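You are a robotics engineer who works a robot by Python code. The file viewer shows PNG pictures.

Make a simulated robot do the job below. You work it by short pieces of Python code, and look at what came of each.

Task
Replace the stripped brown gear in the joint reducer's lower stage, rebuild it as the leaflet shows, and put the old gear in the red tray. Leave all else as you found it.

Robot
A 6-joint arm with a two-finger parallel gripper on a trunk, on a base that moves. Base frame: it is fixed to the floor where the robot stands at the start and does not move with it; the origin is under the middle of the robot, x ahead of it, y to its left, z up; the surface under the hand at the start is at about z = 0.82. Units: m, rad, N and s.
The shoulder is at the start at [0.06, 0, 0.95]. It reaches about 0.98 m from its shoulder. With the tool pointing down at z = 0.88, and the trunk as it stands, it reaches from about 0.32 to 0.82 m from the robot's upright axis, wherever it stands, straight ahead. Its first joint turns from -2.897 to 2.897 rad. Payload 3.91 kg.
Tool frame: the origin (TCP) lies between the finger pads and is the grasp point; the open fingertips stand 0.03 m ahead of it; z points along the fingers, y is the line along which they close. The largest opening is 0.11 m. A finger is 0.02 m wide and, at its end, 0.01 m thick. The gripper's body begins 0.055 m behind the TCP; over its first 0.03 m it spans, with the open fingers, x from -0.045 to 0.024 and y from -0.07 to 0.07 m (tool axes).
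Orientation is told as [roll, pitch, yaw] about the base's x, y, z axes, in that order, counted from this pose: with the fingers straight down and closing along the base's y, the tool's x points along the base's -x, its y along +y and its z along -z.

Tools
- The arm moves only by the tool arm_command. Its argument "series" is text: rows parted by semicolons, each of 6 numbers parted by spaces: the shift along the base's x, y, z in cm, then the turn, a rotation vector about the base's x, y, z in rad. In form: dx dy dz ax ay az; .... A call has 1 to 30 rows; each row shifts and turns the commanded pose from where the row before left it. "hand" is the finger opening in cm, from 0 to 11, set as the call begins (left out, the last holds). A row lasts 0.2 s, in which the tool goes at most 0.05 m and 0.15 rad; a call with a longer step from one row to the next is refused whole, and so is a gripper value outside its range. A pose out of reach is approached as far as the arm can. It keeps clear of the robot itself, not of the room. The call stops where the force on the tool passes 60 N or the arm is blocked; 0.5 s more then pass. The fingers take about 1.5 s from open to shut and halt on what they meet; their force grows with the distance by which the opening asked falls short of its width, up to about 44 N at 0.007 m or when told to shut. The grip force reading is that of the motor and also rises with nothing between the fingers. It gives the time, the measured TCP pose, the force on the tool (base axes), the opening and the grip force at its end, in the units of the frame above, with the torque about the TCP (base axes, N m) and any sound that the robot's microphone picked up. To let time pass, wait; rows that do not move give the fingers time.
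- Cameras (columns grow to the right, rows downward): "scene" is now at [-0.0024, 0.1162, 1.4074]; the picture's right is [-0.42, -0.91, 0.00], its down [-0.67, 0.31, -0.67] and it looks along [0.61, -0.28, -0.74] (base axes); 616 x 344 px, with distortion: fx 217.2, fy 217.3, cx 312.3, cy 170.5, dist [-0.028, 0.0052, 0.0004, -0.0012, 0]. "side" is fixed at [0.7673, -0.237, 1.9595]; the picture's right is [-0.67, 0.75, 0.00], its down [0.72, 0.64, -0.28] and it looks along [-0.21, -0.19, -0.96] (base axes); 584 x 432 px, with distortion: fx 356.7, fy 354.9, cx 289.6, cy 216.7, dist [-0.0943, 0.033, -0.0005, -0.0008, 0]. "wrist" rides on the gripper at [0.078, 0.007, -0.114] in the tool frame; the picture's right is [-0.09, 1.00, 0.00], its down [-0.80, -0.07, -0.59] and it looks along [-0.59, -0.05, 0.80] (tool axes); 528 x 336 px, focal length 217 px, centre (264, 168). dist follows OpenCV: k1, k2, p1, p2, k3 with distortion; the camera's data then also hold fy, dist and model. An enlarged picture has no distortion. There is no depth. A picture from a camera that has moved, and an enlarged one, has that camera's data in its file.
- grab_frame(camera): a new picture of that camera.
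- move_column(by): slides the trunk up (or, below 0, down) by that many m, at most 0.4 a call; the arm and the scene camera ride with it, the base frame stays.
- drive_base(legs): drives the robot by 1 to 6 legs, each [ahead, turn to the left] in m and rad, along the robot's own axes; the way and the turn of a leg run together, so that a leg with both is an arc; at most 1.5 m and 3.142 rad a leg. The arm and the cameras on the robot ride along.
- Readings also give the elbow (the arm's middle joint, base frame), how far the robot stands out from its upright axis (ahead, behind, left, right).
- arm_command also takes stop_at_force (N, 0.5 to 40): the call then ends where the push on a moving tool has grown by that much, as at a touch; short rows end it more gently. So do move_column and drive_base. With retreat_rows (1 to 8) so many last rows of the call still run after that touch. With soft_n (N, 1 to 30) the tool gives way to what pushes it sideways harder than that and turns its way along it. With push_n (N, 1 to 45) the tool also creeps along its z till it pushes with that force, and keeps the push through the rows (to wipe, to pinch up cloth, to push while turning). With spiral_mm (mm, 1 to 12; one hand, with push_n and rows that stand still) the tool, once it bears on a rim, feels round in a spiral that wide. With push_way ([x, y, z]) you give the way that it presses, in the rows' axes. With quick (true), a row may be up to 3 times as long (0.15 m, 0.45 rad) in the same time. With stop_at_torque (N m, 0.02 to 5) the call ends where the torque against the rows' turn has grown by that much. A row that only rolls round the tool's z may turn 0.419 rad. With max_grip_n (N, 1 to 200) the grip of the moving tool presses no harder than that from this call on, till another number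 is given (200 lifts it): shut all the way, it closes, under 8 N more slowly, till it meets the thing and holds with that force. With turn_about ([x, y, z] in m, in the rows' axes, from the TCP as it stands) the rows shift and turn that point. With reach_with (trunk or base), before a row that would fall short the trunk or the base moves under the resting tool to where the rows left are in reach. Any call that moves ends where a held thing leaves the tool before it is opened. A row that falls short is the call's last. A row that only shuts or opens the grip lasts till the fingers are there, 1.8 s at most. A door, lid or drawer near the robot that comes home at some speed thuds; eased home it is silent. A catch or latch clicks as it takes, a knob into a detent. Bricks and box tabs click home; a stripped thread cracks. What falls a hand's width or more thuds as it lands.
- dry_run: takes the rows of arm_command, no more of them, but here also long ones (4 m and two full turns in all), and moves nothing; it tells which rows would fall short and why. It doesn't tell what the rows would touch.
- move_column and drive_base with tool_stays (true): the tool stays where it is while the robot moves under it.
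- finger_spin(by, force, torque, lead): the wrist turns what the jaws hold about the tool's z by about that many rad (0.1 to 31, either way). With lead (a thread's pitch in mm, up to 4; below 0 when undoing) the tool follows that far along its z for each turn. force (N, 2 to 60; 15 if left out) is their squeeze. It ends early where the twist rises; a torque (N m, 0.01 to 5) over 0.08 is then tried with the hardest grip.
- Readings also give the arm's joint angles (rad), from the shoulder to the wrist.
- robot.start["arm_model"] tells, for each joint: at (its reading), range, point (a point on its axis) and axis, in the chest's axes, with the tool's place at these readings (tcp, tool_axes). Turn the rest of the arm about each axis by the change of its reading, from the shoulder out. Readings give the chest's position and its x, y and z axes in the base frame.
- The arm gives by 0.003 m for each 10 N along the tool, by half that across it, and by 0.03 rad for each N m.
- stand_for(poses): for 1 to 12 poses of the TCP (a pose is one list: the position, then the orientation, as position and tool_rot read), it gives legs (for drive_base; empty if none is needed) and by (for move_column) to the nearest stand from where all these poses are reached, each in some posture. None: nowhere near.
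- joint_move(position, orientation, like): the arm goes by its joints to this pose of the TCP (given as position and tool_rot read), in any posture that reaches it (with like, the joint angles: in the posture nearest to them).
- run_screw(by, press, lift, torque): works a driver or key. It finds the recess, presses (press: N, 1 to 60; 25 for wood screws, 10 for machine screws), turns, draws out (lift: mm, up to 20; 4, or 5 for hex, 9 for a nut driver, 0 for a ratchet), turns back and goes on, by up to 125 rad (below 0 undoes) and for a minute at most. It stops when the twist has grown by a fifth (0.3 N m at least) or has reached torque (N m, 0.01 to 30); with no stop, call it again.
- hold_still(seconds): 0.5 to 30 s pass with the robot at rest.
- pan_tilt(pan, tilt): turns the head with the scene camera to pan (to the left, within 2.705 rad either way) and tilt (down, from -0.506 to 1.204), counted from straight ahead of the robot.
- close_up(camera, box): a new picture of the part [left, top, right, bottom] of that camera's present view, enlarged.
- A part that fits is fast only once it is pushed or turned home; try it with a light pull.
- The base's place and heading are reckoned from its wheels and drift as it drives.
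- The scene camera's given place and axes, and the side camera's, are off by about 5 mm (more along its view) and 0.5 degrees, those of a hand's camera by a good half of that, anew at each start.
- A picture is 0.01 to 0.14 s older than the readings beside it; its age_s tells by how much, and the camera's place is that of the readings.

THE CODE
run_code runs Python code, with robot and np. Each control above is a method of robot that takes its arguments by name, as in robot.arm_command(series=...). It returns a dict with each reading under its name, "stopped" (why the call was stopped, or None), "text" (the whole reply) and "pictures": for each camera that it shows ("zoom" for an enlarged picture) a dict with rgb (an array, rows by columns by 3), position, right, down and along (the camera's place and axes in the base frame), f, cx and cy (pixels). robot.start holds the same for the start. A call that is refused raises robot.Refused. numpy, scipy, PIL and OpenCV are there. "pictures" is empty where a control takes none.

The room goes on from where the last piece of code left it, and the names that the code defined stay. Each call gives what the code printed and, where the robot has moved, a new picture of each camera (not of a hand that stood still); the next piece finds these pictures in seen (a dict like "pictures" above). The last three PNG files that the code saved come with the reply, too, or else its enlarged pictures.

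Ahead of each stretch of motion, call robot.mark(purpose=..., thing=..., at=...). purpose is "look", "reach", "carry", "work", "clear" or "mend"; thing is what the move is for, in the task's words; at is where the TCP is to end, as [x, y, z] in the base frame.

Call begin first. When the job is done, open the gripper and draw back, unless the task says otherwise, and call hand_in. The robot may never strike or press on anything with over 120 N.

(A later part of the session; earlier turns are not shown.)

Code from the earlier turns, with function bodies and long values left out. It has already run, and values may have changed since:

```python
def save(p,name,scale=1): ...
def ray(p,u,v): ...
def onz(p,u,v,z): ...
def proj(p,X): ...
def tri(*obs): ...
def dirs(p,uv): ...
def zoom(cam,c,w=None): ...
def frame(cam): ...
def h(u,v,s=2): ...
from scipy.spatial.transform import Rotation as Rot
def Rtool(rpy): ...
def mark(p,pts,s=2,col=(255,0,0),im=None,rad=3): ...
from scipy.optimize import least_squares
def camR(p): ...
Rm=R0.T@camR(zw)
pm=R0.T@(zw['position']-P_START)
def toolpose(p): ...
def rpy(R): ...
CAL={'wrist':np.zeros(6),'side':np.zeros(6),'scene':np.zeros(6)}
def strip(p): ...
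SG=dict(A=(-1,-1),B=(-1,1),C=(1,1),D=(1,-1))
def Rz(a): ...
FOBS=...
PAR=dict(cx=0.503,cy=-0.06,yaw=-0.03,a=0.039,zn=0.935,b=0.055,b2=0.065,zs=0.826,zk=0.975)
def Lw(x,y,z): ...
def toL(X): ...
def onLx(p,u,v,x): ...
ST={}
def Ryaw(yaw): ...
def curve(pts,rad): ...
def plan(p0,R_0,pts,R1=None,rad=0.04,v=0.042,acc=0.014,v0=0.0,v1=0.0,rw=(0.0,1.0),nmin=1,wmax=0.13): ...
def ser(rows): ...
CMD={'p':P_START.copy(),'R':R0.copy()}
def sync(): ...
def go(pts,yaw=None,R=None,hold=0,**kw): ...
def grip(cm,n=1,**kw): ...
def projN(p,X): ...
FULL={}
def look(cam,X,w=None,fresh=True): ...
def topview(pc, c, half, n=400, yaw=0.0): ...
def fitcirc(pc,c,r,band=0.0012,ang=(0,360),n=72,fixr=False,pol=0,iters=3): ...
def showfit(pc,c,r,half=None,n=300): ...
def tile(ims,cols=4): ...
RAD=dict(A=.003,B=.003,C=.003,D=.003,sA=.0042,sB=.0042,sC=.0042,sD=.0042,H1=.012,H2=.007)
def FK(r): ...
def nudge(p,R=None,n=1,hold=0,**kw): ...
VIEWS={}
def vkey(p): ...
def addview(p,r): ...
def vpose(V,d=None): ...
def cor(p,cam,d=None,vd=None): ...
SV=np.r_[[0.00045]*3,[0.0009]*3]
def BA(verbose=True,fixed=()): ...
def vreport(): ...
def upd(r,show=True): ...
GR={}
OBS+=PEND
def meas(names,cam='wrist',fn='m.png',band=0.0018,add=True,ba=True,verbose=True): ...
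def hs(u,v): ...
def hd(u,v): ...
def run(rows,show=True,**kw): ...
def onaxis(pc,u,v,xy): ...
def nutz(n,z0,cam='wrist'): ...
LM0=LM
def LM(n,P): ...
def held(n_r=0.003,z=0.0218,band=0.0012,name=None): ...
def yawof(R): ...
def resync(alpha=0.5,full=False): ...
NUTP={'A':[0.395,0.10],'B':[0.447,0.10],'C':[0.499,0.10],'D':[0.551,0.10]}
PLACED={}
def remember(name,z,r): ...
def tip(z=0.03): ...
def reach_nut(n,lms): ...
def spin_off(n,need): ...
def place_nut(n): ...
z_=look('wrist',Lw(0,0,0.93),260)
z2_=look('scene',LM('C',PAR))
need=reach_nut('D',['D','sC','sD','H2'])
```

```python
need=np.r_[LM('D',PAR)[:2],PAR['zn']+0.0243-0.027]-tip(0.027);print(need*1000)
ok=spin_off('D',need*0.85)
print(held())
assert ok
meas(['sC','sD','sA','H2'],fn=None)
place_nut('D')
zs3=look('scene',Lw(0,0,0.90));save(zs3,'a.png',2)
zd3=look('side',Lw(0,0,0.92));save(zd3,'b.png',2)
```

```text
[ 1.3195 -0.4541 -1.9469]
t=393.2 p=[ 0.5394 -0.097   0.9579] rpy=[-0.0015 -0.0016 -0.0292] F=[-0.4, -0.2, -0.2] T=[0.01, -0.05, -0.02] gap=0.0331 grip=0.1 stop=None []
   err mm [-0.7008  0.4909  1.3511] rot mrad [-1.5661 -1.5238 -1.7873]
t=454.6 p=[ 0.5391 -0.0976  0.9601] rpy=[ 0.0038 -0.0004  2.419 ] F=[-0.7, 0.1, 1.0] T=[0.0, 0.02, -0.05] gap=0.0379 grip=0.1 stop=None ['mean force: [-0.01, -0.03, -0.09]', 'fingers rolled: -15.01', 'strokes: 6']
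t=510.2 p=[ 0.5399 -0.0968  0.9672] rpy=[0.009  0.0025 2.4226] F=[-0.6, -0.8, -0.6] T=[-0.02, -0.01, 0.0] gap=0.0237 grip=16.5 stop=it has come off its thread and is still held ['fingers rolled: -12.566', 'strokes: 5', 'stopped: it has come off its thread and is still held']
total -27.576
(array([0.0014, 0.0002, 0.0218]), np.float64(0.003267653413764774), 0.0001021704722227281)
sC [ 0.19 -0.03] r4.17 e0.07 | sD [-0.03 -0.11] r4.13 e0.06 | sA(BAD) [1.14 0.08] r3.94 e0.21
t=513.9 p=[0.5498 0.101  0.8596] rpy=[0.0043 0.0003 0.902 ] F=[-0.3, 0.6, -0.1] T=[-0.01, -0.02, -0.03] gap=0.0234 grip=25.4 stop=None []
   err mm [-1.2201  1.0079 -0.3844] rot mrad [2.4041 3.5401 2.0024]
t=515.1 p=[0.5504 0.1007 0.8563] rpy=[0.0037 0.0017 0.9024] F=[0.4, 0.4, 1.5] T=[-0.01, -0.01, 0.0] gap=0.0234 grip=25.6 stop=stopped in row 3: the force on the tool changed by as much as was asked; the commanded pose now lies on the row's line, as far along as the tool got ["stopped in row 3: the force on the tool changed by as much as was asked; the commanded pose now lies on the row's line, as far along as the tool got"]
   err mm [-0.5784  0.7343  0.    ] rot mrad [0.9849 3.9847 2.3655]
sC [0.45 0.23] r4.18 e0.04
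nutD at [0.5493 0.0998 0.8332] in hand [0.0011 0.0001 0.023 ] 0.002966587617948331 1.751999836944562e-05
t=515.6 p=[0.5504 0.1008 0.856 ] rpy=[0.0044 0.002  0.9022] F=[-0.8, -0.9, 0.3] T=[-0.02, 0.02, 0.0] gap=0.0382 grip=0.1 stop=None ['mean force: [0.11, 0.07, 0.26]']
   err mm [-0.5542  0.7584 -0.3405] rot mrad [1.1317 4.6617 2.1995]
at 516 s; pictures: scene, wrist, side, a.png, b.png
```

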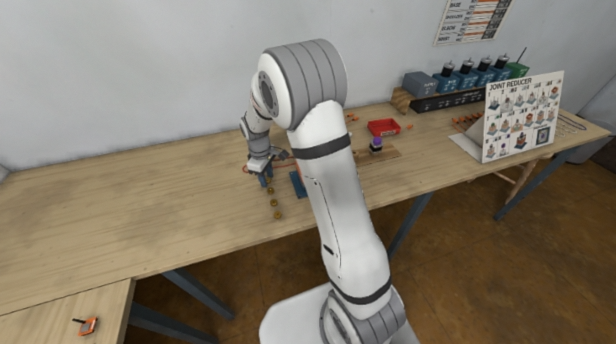

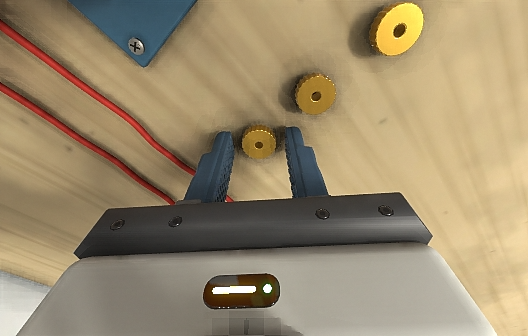

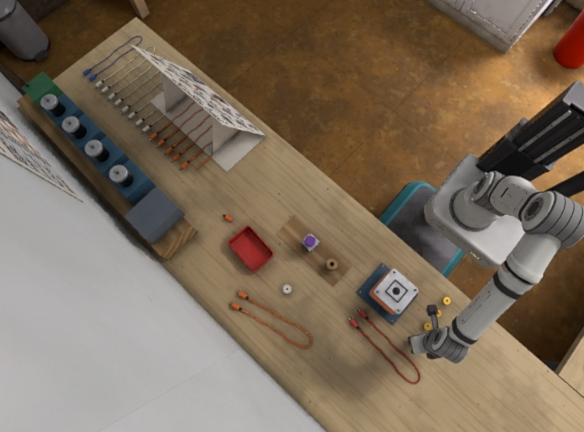

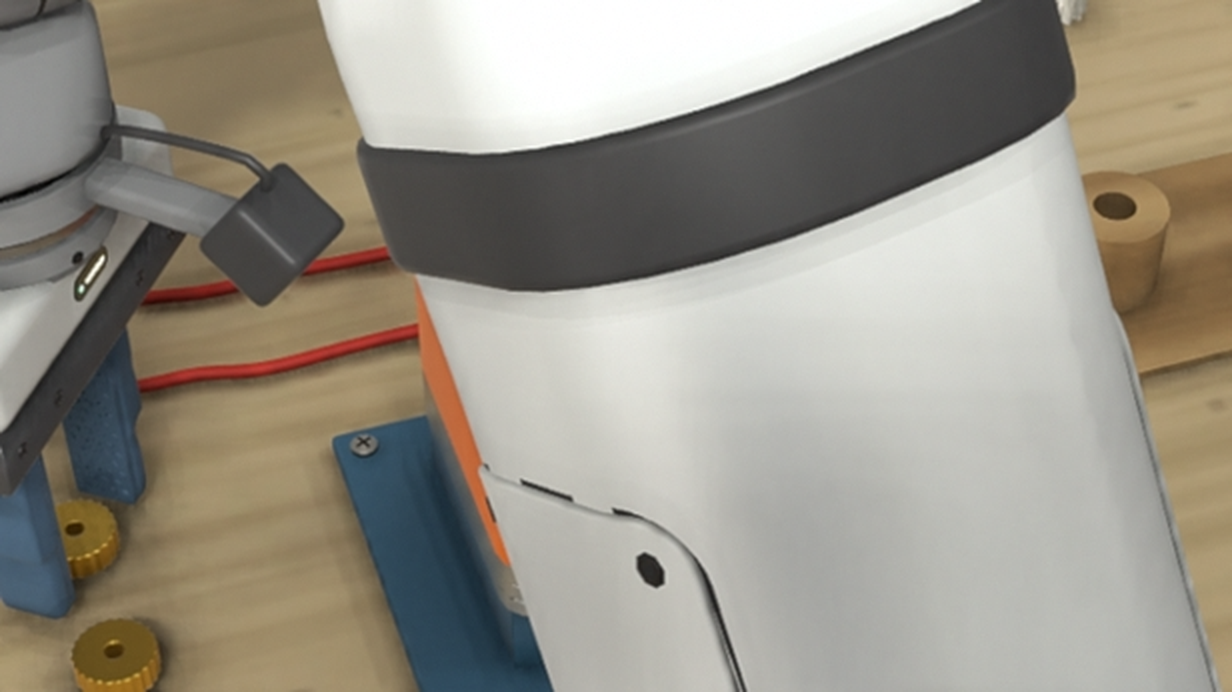

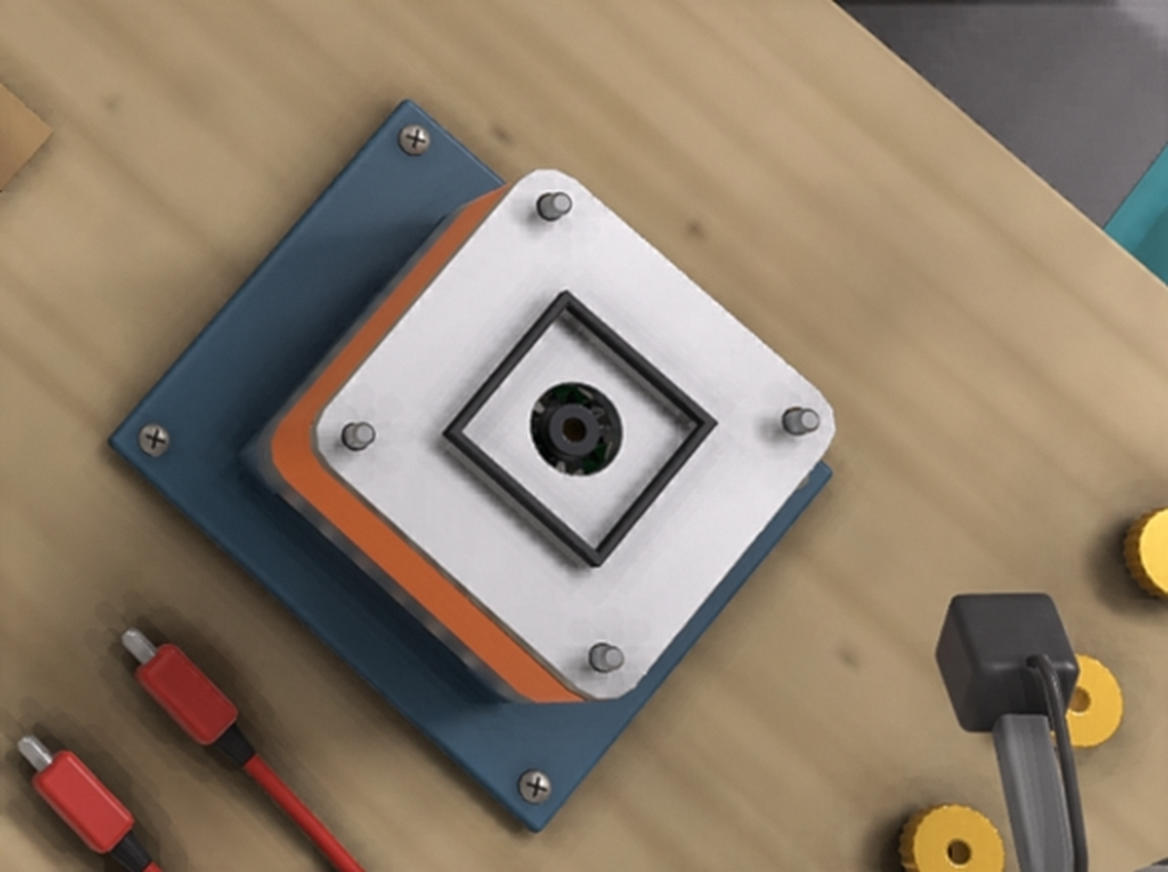

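```python
for n in 'ABCD':
    for k,v in zip('xyz',PLACED['nut'+n]): PAR['n'+n+k]=float(v)
    RAD['n'+n]=0.003
meas(['nB','nC','nD','sC'],fn=None)
meas(['nA','nB','nC','sA','sC','sD'],cam='side',fn=None,band=0.001,add=False)
tgt=Lw(0,0,0.9445)
robot.mark(purpose="reach",thing="lid",at=tgt.tolist())
resync(0.5);p0=CMD['p'].copy()
go([[p0[0],p0[1],0.992],[tgt[0],tgt[1],0.992],tgt],rad=[0.06,0.025],yaw=PAR['yaw'],rw=(0.1,0.8),hand=11)
meas(['sA','sB','nA','nB','nC','nD','H2'])
print('need',(Lw(0,0,0.9142)-tip())*1000,rpy(ST['R']),PAR['yaw'])
za=look('wrist',Lw(-0.039,-0.039,0.928));zb_=look('wrist',Lw(-0.039,0.039,0.928));zc=look('wrist',Lw(0,0,0.92))
save(tile([za['rgb'],zb_['rgb'],zc['rgb']],2),'a.png',1.2)
```

```text
nB(BAD) [0.69 0.37] r3.27 e0.13 | nC [0.89 0.34] r2.98 e0.03 | nD [0.19 0.29] r2.97 e0.02 | sC [0.26 0.21] r4.18 e0.04
code18:57: RuntimeWarning: invalid value encountered in sqrt
  cov=np.linalg.pinv(s.jac.T@s.jac);sd_=np.sqrt(np.diag(cov))
nA(BAD) [-1.65 -1.05] r3.13 e0.10 | nB(BAD) [-0.    0.52] r1.67 e0.25 | nC(BAD) [0.52 0.17] r3.06 e0.09 | sA(BAD) [-0.03 -0.38] r3.76 e0.13 | sC(BAD) [ 0.39 -0.02] r3.86 e0.11 | sD(BAD) [ 0.58 -0.15] r3.82 e0.13
t=518.8 p=[ 0.5004 -0.0569  0.9439] rpy=[-0.0004  0.0002 -0.0294] F=[-0.8, -0.3, -0.1] T=[0.0, 0.01, 0.02] gap=0.1103 grip=0.0 stop=None []
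   err mm [-0.7304  0.2038 -0.6099] rot mrad [-0.3798  0.2441 -1.5883]
sA [ 0.31 -0.42] r4.15 e0.04 | sB [ 0.26 -0.56] r4.17 e0.04 | nB(BAD) [0.01 0.4 ] r2.25 e0.22 | nC [-0.49 -1.32] r2.94 e0.02 | nD [-0.24 -1.17] r2.92 e0.05 | H2 [ 0.15 -0.24] r7.11 e0.05
need [ 0.9932 -0.6331  0.0932] [-0.0002  0.0003 -0.0295] -0.027728052791137783
at 519 s; pictures: scene, wrist, side, m.png, a.png
```

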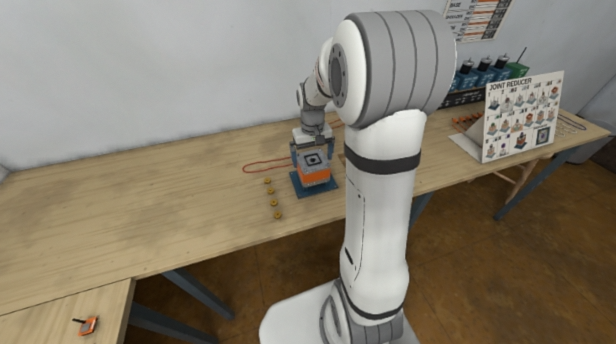

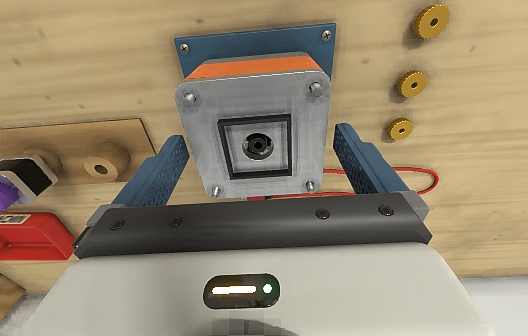

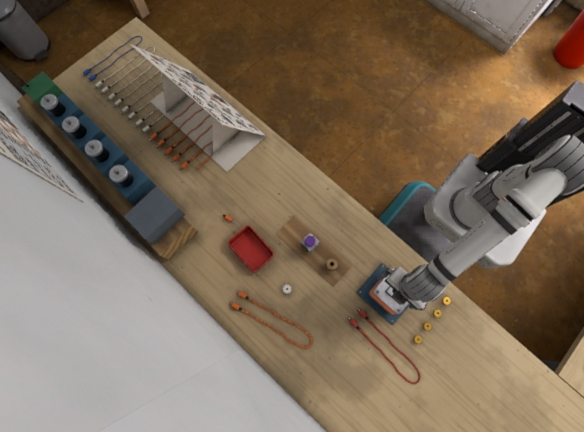

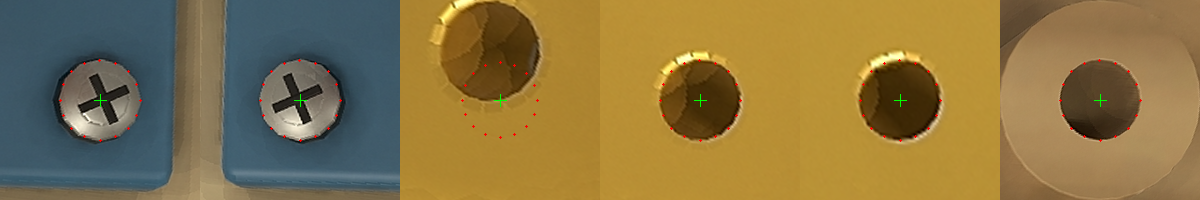

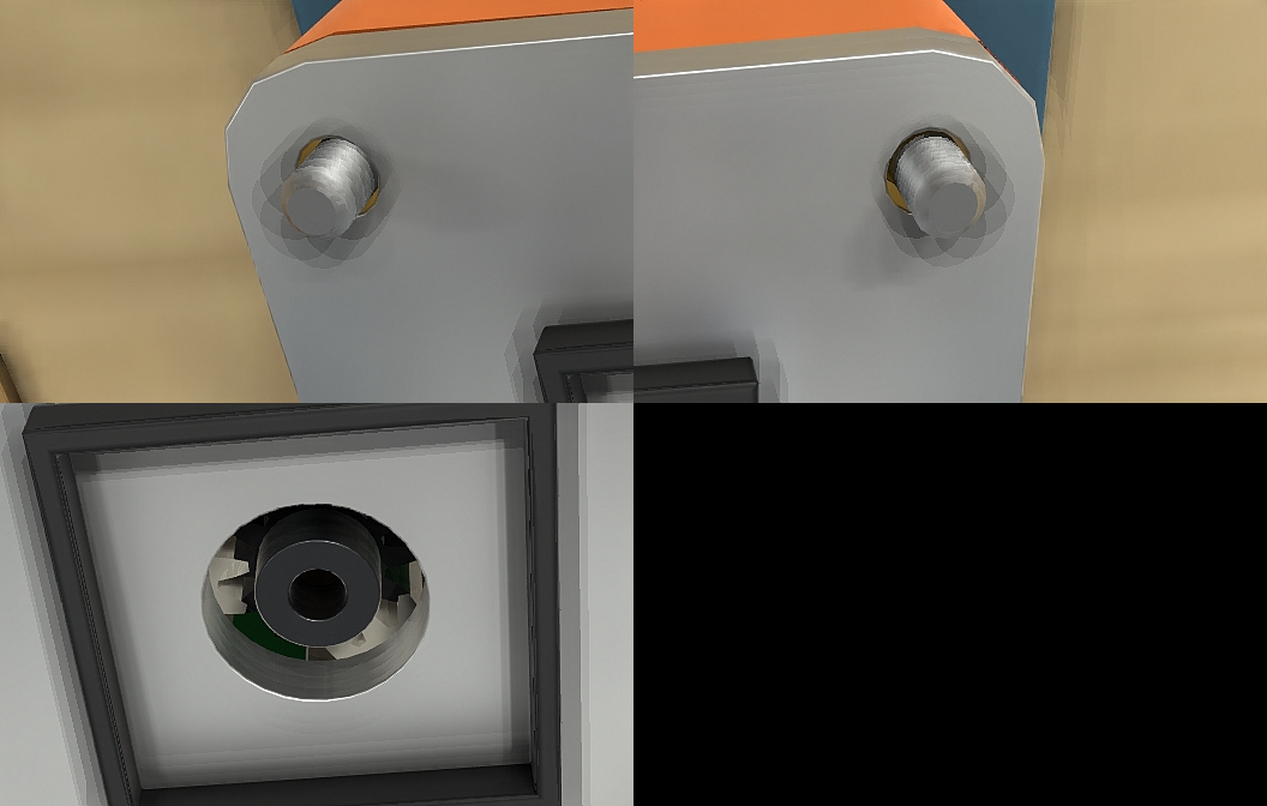

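```python
import inspect
PRI={}
def BA(verbose=True,fixed=(),recent=None):
    allobs=OBS+FOBS
    used={o[2] for o in allobs if isinstance(o[2],str)}
    core=('cx','cy','yaw','a','zn','b','b2','zs','zk')
    keys=[k for k in PAR if k not in fixed and (k in core or k[:-1] in used or (k=='zt' and any(u[0]=='t' for u in used)))];nk=len(keys)
    for k in keys: PRI.setdefault(k,PAR[k])
    vk=list({vkey(o[1]) for o in allobs if o[0]=='wrist'});vi={k:i for i,k in enumerate(vk)};nv=len(vk)
    ok=np.array([vi[vkey(o[1])] if o[0]=='wrist' else -1 for o in allobs])
    x0=np.r_[CAL['wrist'],CAL['side'],CAL['scene'],[PAR[k] for k in keys],np.concatenate([VIEWS[k]['d'] for k in vk])]
    P0=np.array([VIEWS[k]['p0'] for k in vk]);RR0=np.array([VIEWS[k]['R0'] for k in vk])
    ci=np.array([('wrist','side','scene').index(o[0]) for o in allobs])
    fo=np.array([o[1]['position'] for o in allobs]);fR=np.array([camR(o[1]) for o in allobs])
    F=np.array([[o[1]['f'],o[1]['cx'],o[1]['cy'],o[3][0],o[3][1],o[4]] for o in allobs]);names=sorted(used)
    ni=np.array([names.index(o[2]) if isinstance(o[2],str) else -1 for o in allobs]);tp=np.array([np.zeros(3) if isinstance(o[2],str) else o[2] for o in allobs])
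    pri=np.array([PRI[k] for k in keys]);w=ok>=0
    def un(x): 
        P=dict(PAR);P.update(zip(keys,x[18:18+nk]));return x[:18].reshape(3,6),P,x[18+nk:].reshape(-1,6)
    SC=np.r_[[.003]*3,[.005]*3,.005,.005,.008,[.009]*3,.005,.005,.008,[.009]*3]
    def res(x):
        C,P,D=un(x);T=(P0+D[:,:3])[ok];Rt=(Rot.from_rotvec(D[:,3:]).as_matrix()@RR0)[ok]
        o=np.where(w[:,None],T+Rt@pm,fo);R=np.where(w[:,None,None],Rt@Rm,fR)
        L=np.array([LM(n,P) for n in names])
        X=np.where((ni>=0)[:,None],L[ni],T+np.einsum('nij,nj->ni',Rt,tp))
        c=np.einsum('nji,nj->ni',R@Rot.from_rotvec(C[:,3:]).as_matrix()[ci],X-o-np.einsum('nij,nj->ni',R,C[ci,:3]))
        e=(F[:,1:3]+F[:,:1]*c[:,:2]/c[:,2:]-F[:,3:5])/F[:,5:]
        return np.r_[e.ravel(),x[:18]/SC,(x[18:18+nk]-pri)/0.01,(D/SV).ravel()]
    s=least_squares(res,x0,x_scale=1e-3,loss='soft_l1',f_scale=2.0,max_nfev=25)
    C,P,D=un(s.x);CAL.update(wrist=C[0],side=C[1],scene=C[2]);PAR.update(P)
    for k,d in zip(vk,D):VIEWS[k]['d']=d
    if verbose:
        sd_=np.sqrt(np.abs(np.diag(np.linalg.pinv(s.jac.T@s.jac))))
        for i,k in enumerate(('wrist','side','scene')): print(k,C[i],'+-',sd_[6*i:6*i+6])
        print({k:(round(float(P[k]),4),round(float(e),4)) for k,e in zip(keys,sd_[18:])})
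        rr=s.fun[:2*len(allobs)].reshape(-1,2)
        print('rms',np.sqrt((rr**2).mean()),[(o[0][:2],o[2] if isinstance(o[2],str) else 'f',np.round(e,1).tolist()) for o,e in zip(allobs,rr) if np.abs(e).max()>1.8])
    if 'w' in ST and vkey(ST['w']) in VIEWS: ST['p'],ST['R']=vpose(VIEWS[vkey(ST['w'])])
for n in 'AB':
    for k,v in zip('xyz',PLACED['nut'+n]): PAR['n'+n+k]=float(v)
print([LM('n'+n,PAR) for n in 'ABCD'])
meas(['nB'],fn=None);BA()
ims=[]
for n in 'ABCD':
    X=LM(n,PAR);X[2]=0.930;p=look('wrist',X);pc=cor(p,'wrist')
    for i in range(2):
        c,r_,e=fitcirc(pc,X,0.0018,band=0.0006);Y,off=onaxis(pc,*proj(pc,c),X[:2]);X[2]=Y[2]
    print(n,X[2],r_,e,off);ims.append(showfit(pc,c,r_,0.007))
for nm,z,rr in (('hole',0.9208,0.0116),('hub',0.9185,0.0062),('bore',0.9185,0.0028)):
    pc=cor(zc,'wrist');X=Lw(0,0,z)
    for i in range(2):
        c,r_,e=fitcirc(pc,X,rr,band=0.0007);Y,off=onaxis(pc,*proj(pc,c),X[:2]);X[2]=Y[2]
    print(nm,X[2],r_,e,off);ims.append(showfit(pc,c,r_,0.015))
save(tile(ims),'a.png')
```

```text
[array([0.3955, 0.0993, 0.8333]), array([0.4459, 0.1   , 0.8332]), array([0.4991, 0.0995, 0.8315]), array([0.55  , 0.1005, 0.8313])]
nB [ 0.21 -0.59] r2.97 e0.02
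wrist [ 0.0029 -0.0029 -0.0003 -0.      0.0071 -0.0082] +- [0.0002 0.0003 0.0004 0.0009 0.0007 0.0008]
side [-0.0008  0.0002  0.0027  0.0012  0.0035 -0.0017] +- [0.0026 0.0024 0.0016 0.0021 0.0023 0.0016]
scene [-0.002  -0.0051 -0.0053 -0.0003 -0.0032  0.003 ] +- [0.0017 0.002  0.0016 0.0026 0.0023 0.0018]
{'cx': (0.5011, 0.0001), 'cy': (-0.0572, 0.0001), 'yaw': (-0.0277, 0.001), 'a': (0.039, 0.0001), 'zn': (0.9335, 0.0005), 'b': (0.056, 0.0001), 'b2': (0.066, 0.0001), 'zs': (0.8261, 0.0005), 'zk': (0.9755, 0.0011), 'H1x': (0.5483, 0.0004), 'H1y': (-0.344, 0.0004), 'H1z': (0.8421, 0.0006), 'H2x': (0.5509, 0.0003), 'H2y': (-0.2487, 0.0003), 'H2z': (0.8543, 0.0005), 'A@1z': (0.9364, 0.0005), 'nBx': (0.4462, 0.001), 'nBy': (0.0996, 0.0054), 'nBz': (0.833, 0.0084), 'nCx': (0.4991, 0.0003), 'nCy': (0.0995, 0.0005), 'nCz': (0.8315, 0.001), 'nDx': (0.55, 0.0007), 'nDy': (0.1005, 0.0007), 'nDz': (0.8313, 0.0014)}
rms 0.3893659168794325 [('wr', 'f', [-1.9, 0.2]), ('wr', 'f', [-1.9, 2.1])]
A 0.9296150511679913 0.0019838143684301943 1.900328320546046e-05 [0. 0.]
B 0.9296655493993303 0.001991866634957809 4.903756409371709e-05 [ 0. -0.]
C 0.9296061806684314 0.001978906352047382 1.9520459328706448e-05 [ 0. -0.]
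D 0.9295649407262299 0.001984986366075851 3.121581649187196e-05 [-0. -0.]
hole 0.9205365773314367 0.011488625797740517 3.3586800994815126e-05 [-0.     -0.0002]
hub 0.9183156011693808 0.006362465114882574 4.156466596061349e-05 [-0.     -0.0001]
bore 0.9183764571364411 0.0029762785906561656 4.934765169409597e-05 [-0. -0.]
at 519 s; pictures: a.png
```

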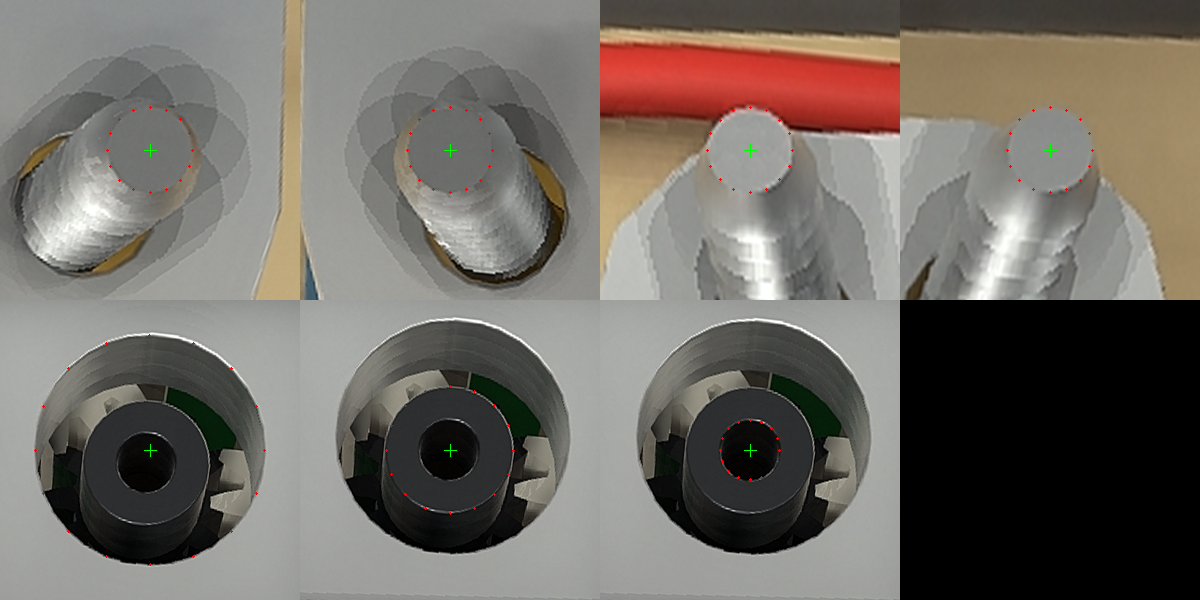

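```python
LM1=LM
def LM(n,P):
    if n[0]=='t' and n[1:] in SG:
        X=LM0(n[1],P).copy();X[2]=P['zt'];return X
    return LM1(n,P)
PAR['zt']=0.9296
for n in 'ABCD': RAD['t'+n]=0.002
meas(['tA','tB','tC','tD'],band=0.0006,fn=None)
need=Lw(0,0,0.9140)-tip();print(need*1000)
robot.mark(purpose="reach",thing="lid",at=(ST['p']+need).tolist())
r=run([np.r_[need*100*[0.8,0.8,0],0,0,PAR['yaw']-yawof(ST['R'])]]+[np.zeros(6)]*4,hand=0,max_grip_n=30)
def fix(names,pre=True):
    # coarse pass on wide-band-safe landmarks first, then the stud tops
    a=[n for n in names if n[0]!='t'];b=[n for n in names if n[0]=='t']
    if a: meas(a,fn=None)
    if b: meas(b,fn=None,band=0.0006)
fix(['sA','sB','nC','H2','tA','tB','tC','tD'])
print((Lw(0,0,0.9140)-tip())*1000,rpy(ST['R']))
def circ_at(X,r,band=0.0008,w=None,**kw):
    p=look('wrist',X,w,fresh=False);pc=cor(p,'wrist');c,r_,e=fitcirc(pc,X,r,band=band,**kw);return c,r_,e,pc
c,r_,e,pc=circ_at(Lw(0,0,0.9205),0.0115);print(toL(c),r_,e)
GR['lid']=dict(V=VIEWS[vkey(ST['w'])],hole=ST['R'].T@(c-ST['p']),pic=frame('wrist'));print(GR['lid']['hole'])
```

```text
tA [0.03 0.01] r1.98 e0.02 | tB [ 0.06 -0.02] r2.01 e0.05 | tC [ 0.01 -0.02] r1.98 e0.02 | tD [-0.03  0.01] r1.98 e0.02
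[ 1.0252 -0.6437 -0.1093]
t=519.8 p=[ 0.5011 -0.0578  0.945 ] rpy=[ 0.      0.0005 -0.0291] F=[-0.6, 0.1, 1.2] T=[0.17, -0.14, 0.02] gap=0.0975 grip=29.7 stop=None ['mean force: [-0.15, 0.14, 0.71]']
   err mm [-0.8219 -0.2107  0.5451] rot mrad [ 0.0365  0.4789 -2.9871]
sA [-0.1  -0.45] r4.16 e0.04 | sB [-0.1  -0.38] r4.17 e0.04 | nC [-0.02 -0.35] r2.99 e0.03 | H2 [-0.1  -0.52] r7.12 e0.03
tA [ 0.03 -0.03] r1.99 e0.02 | tB [0.04 0.01] r1.98 e0.02 | tC [0.07 0.01] r1.98 e0.02 | tD [ 0.04 -0.03] r1.97 e0.02
[-0.076   0.3184 -0.9595] [ 0.0001  0.0004 -0.029 ]
[ 0.0001 -0.0003  0.9205] 0.011490997573749169 3.485261402748959e-05
[-0.      0.      0.0245]
at 520 s; pictures: scene, wrist, side, 323_zoom.png, 324_zoom.png, 325_zoom.png
```

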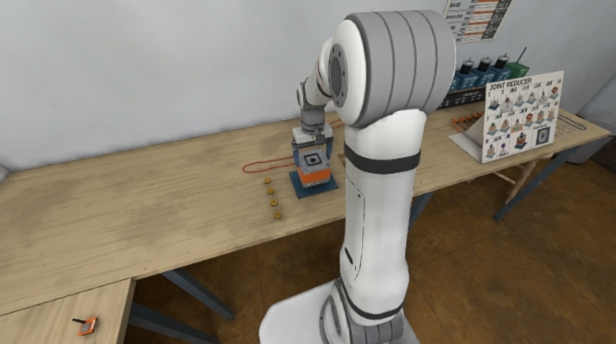

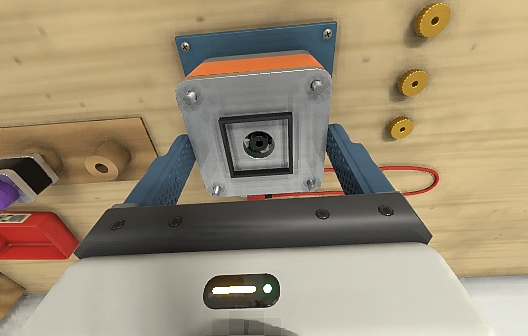

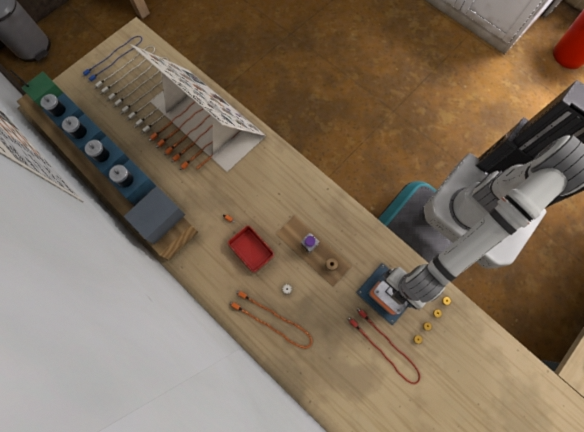

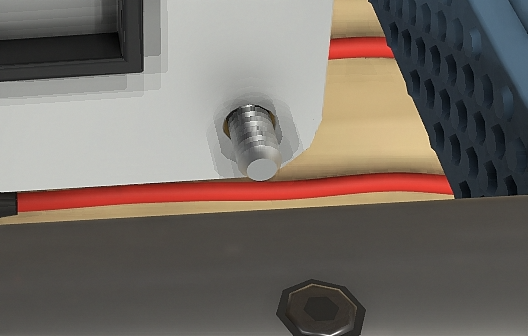

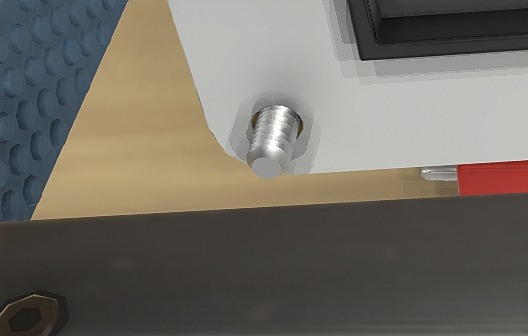

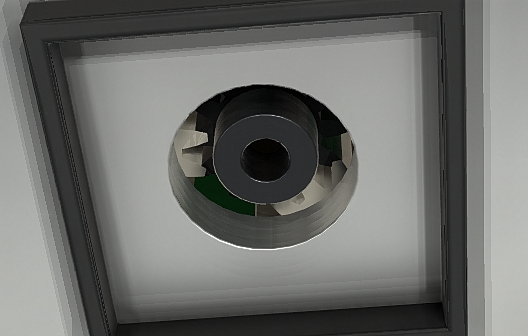

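```python
robot.mark(purpose="carry",thing="lid",at=[0.43,-0.385,0.853])
r=run([[0,0,0.5,0,0,0]]*4,stop_at_force=12)
ZT=0.8198
if not r['stopped']:
    fix(['sA','sB','nC','H2'])
    c,r_,e,pc=circ_at(ST['p']+ST['R']@GR['lid']['hole'],0.0115);print(ST['R'].T@(c-ST['p']),r_,e)
    resync(0.4);p0=CMD['p'].copy();q=np.array([0.43,-0.385,ZT+0.0325])
    go([[p0[0],p0[1],0.982],[q[0],q[1],0.982],q+[0,0,0.006]],rad=[0.012,0.10],yaw=PAR['yaw'])
    r=run([[0,0,-0.25,0,0,0]]*5,stop_at_force=4)
zs3=look('scene',Lw(0,0,0.91));save(zs3,'a.png',2)
zd3=look('side',Lw(0,0,0.91));save(zd3['rgb'][50:382,126:458],'b.png',3)
```

```text
t=521.0 p=[ 0.5023 -0.058   0.9647] rpy=[-0.0006  0.0009 -0.0295] F=[0.5, 0.7, -1.7] T=[-0.01, 0.03, 0.05] gap=0.0975 grip=29.1 stop=None []
   err mm [ 0.36   -0.3274  0.1715] rot mrad [-0.6128  0.9407 -3.3683]
sA [ 0.48 -0.56] r4.19 e0.04 | sB [ 0.46 -0.02] r4.18 e0.02 | nC [0.66 0.26] r3.00 e0.02 | H2 [ 1.03 -1.21] r7.16 e0.03
[-0.0001  0.      0.0245] 0.011471857663602737 3.410731455449553e-05
t=524.3 p=[ 0.4277 -0.3869  0.858 ] rpy=[-0.0018  0.0006 -0.0294] F=[-0.3, -0.3, -1.4] T=[0.0, -0.03, 0.01] gap=0.0975 grip=29.2 stop=None []
   err mm [-2.2611 -1.9369 -0.305 ] rot mrad [-1.809   0.6168 -1.5956]
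t=525.9 p=[ 0.4288 -0.3853  0.851 ] rpy=[ 0.0003  0.0022 -0.0286] F=[-0.6, 0.1, -1.1] T=[-0.01, 0.0, 0.0] gap=0.0975 grip=29.5 stop=stopped in row 5: the force on the tool changed by as much as was asked; the commanded pose now lies on the row's line, as far along as the tool got ["stopped in row 5: the force on the tool changed by as much as was asked; the commanded pose now lies on the row's line, as far along as the tool got"]
   err mm [-1.1687 -0.3396  0.    ] rot mrad [ 0.4065  2.1607 -0.8178]
at 526 s; pictures: scene, wrist, side, a.png, b.png
```

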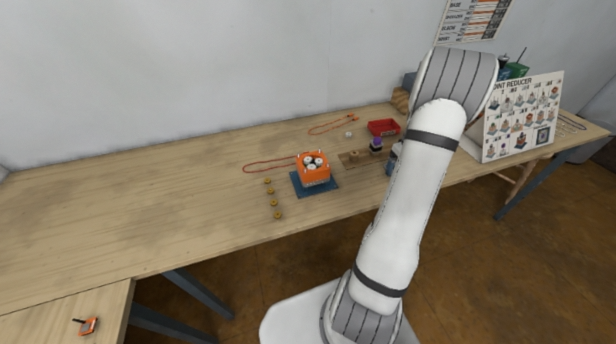

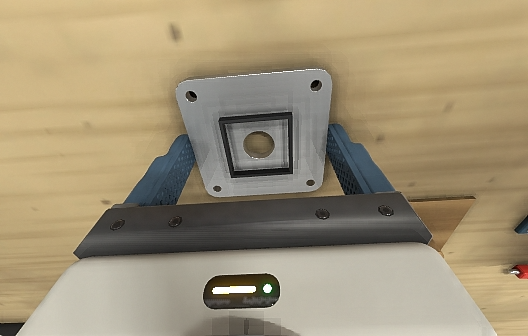

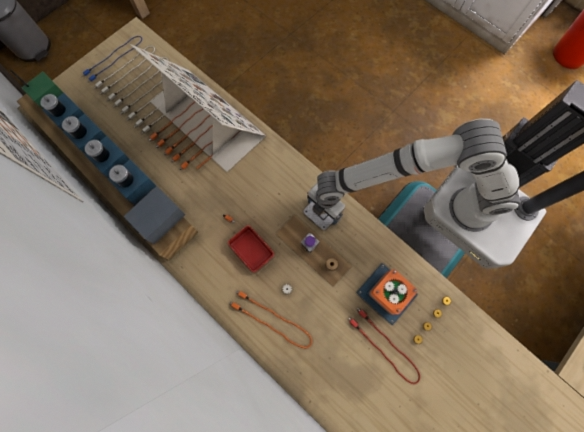

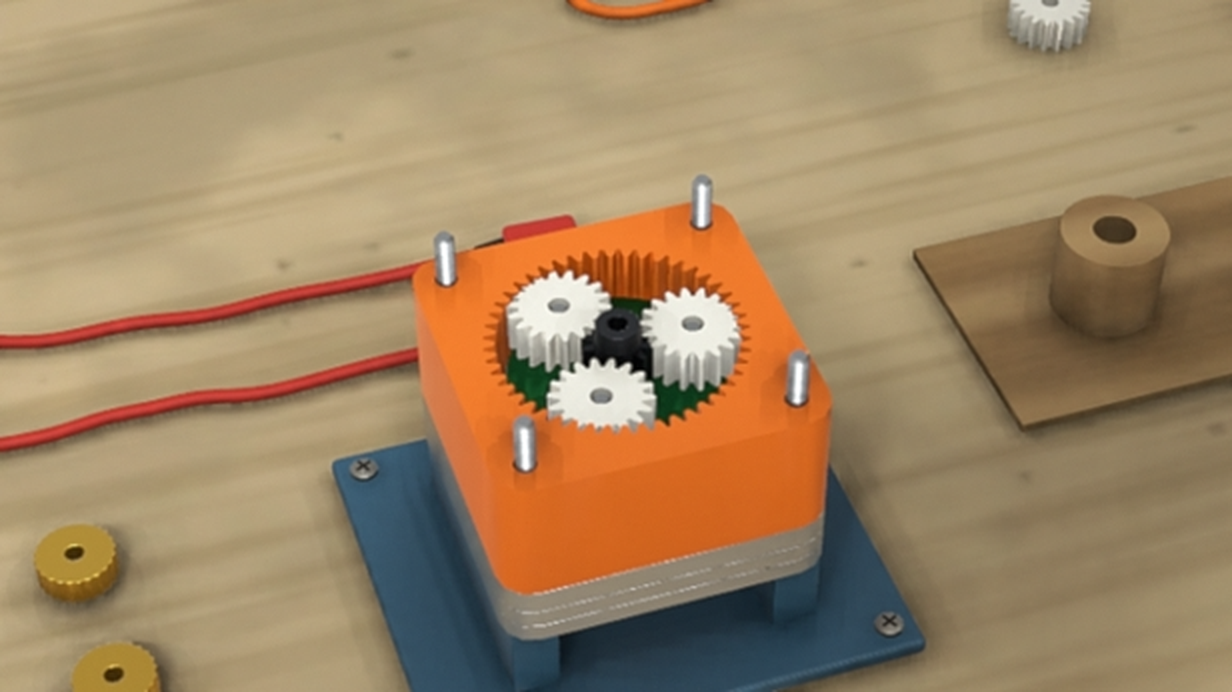

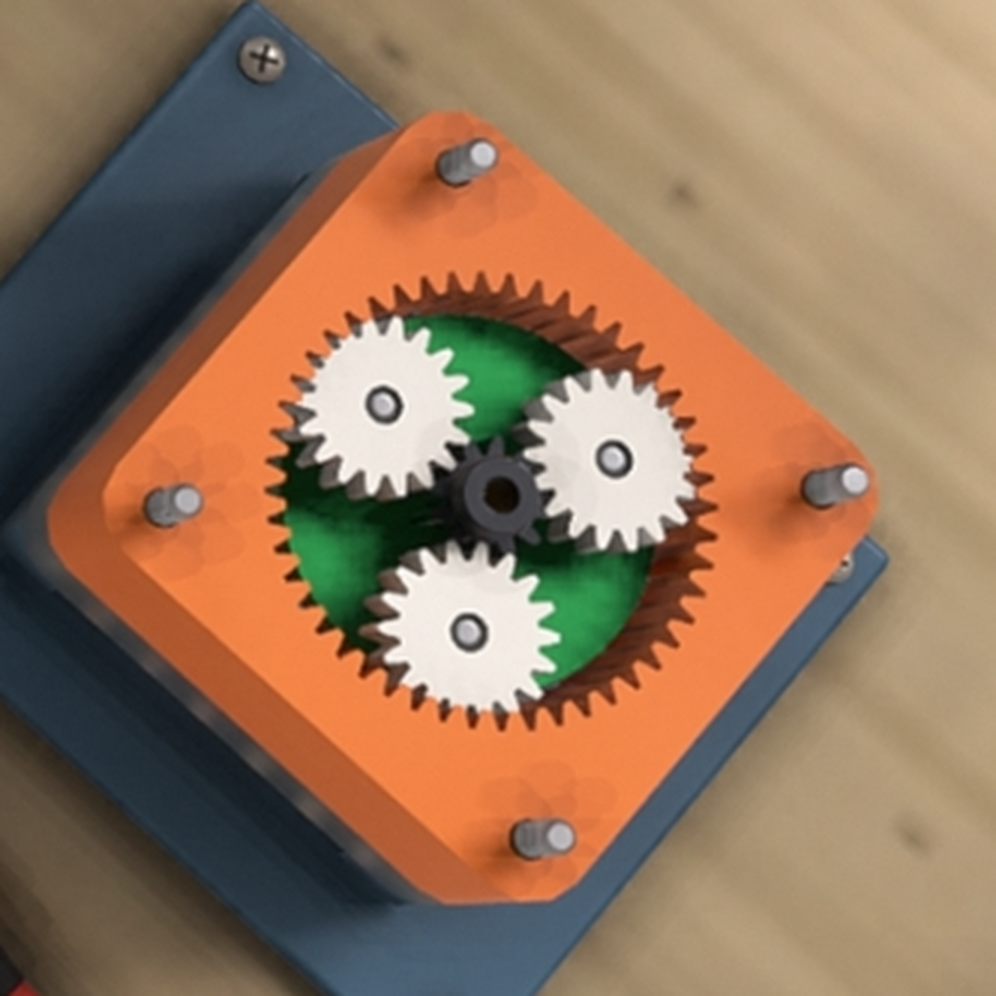

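```python
FULL['wrist']=frame('wrist')
def plate_in_hand(z,rh=0.0036,band=0.0008,names='ABCD',show=None):
    # corner holes of a held plate; returns centre and yaw offset in the tool frame
    P=[];Q=[];ims=[]
    for n in names:
        q=np.array([-SG[n][0]*0.039,SG[n][1]*0.039,z]);X=ST['p']+ST['R']@q
        c,r_,e,pc=circ_at(X,rh,band);o,d=ray(pc,*proj(pc,c));o=ST['R'].T@(o-ST['p']);d=ST['R'].T@d
        ct=o+d*(z-o[2])/d[2];print('  ',n,np.round((ct-q)*1000,2),round(r_*1000,2),round(e*1000,2));ims.append(showfit(pc,c,r_,n=200))
        if e<0.00012: P.append(ct[:2]);Q.append(q[:2])
    if show: save(tile(ims),show)
    P,Q=np.array(P),np.array(Q);a,b=P-P.mean(0),Q-Q.mean(0)
    th=np.arctan2((b[:,0]*a[:,1]-b[:,1]*a[:,0]).sum(),(a*b).sum());sc_=np.sqrt((a*a).sum()/(b*b).sum())
    ctr=P.mean(0)-Rz(th)[:2,:2]@Q.mean(0)
    print('  centre',ctr*1000,'turn',th,'scale',sc_)
    return np.r_[ctr,z],th,sc_
ct,th,s_=plate_in_hand(0.0245,show='m.png')
PLACED['lid']=dict(p=ST['p'].copy(),R=ST['R'].copy(),cmd=CMD['p'].copy(),ct=ct)
robot.mark(purpose="clear",thing="lid",at=(ST['p']+[0,0,0.03]).tolist())
grip(11)
tgt=Lw(0,0,0.929)
robot.mark(purpose="reach",thing="upper ring",at=tgt.tolist())
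resync(0.4);p0=CMD['p'].copy()
go([[p0[0],p0[1],0.982],[tgt[0],tgt[1],0.982],tgt],rad=[0.10,0.02],yaw=PAR['yaw'])
fix(['sA','sB','nC','nD','H2','tA','tB','tC','tD'])
print('need',(Lw(0,0,0.899)-tip())*1000,rpy(ST['R']))
zz=look('wrist',Lw(0,0,0.91),150);U0=cor(zz,'wrist');save(zz,'a.png',2)
save(topview(U0,Lw(0,0,0.911),0.045,900,PAR['yaw']),'b.png')
```

```text
A [-0.33 -0.22  0.  ] 3.49 0.06
   B [ 0.08 -0.12  0.  ] 3.48 0.05
   C [0.03 0.3  0.  ] 3.52 0.03
   D [-0.35  0.21  0.  ] 3.5 0.03
  centre [-0.1425  0.0438] turn -0.0052882081564015835 scale 1.0008710974563615
t=526.7 p=[ 0.429  -0.3854  0.8505] rpy=[ 0.0002  0.0021 -0.0285] F=[-0.1, 0.3, 0.4] T=[0.0, -0.03, -0.01] gap=0.11 grip=0.1 stop=None ['mean force: [-0.18, 0.18, -0.56]']
   err mm [-1.0473 -0.4288 -0.4599] rot mrad [ 0.2863  2.106  -0.7103]
t=530.1 p=[ 0.5    -0.0588  0.9291] rpy=[-0.0015  0.0029 -0.0296] F=[-0.6, -0.1, -0.4] T=[-0.03, 0.01, -0.01] gap=0.11 grip=0.1 stop=None []
   err mm [-1.1308 -1.603   0.1421] rot mrad [-1.3765  2.984  -1.8073]
sA [-0.45  0.41] r4.16 e0.03 | sB [-0.44  0.05] r4.16 e0.03 | nC [-0.59 -0.33] r2.97 e0.02 | nD [-0.81 -0.35] r2.94 e0.05 | H2 [-0.76  0.67] r7.10 e0.05
tA(BAD) [ 0.17 -0.04] r2.20 e0.11 | tB [0.23 0.13] r2.15 e0.07 | tC(BAD) [ 0.11 -0.09] r1.87 e0.25 | tD(BAD) [ 0.   -0.25] r1.93 e0.22
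need [ 0.9387  1.861  -0.5823] [-0.0011  0.0022 -0.0293]
at 530 s; pictures: scene, wrist, side, m.png, a.png, b.png
```

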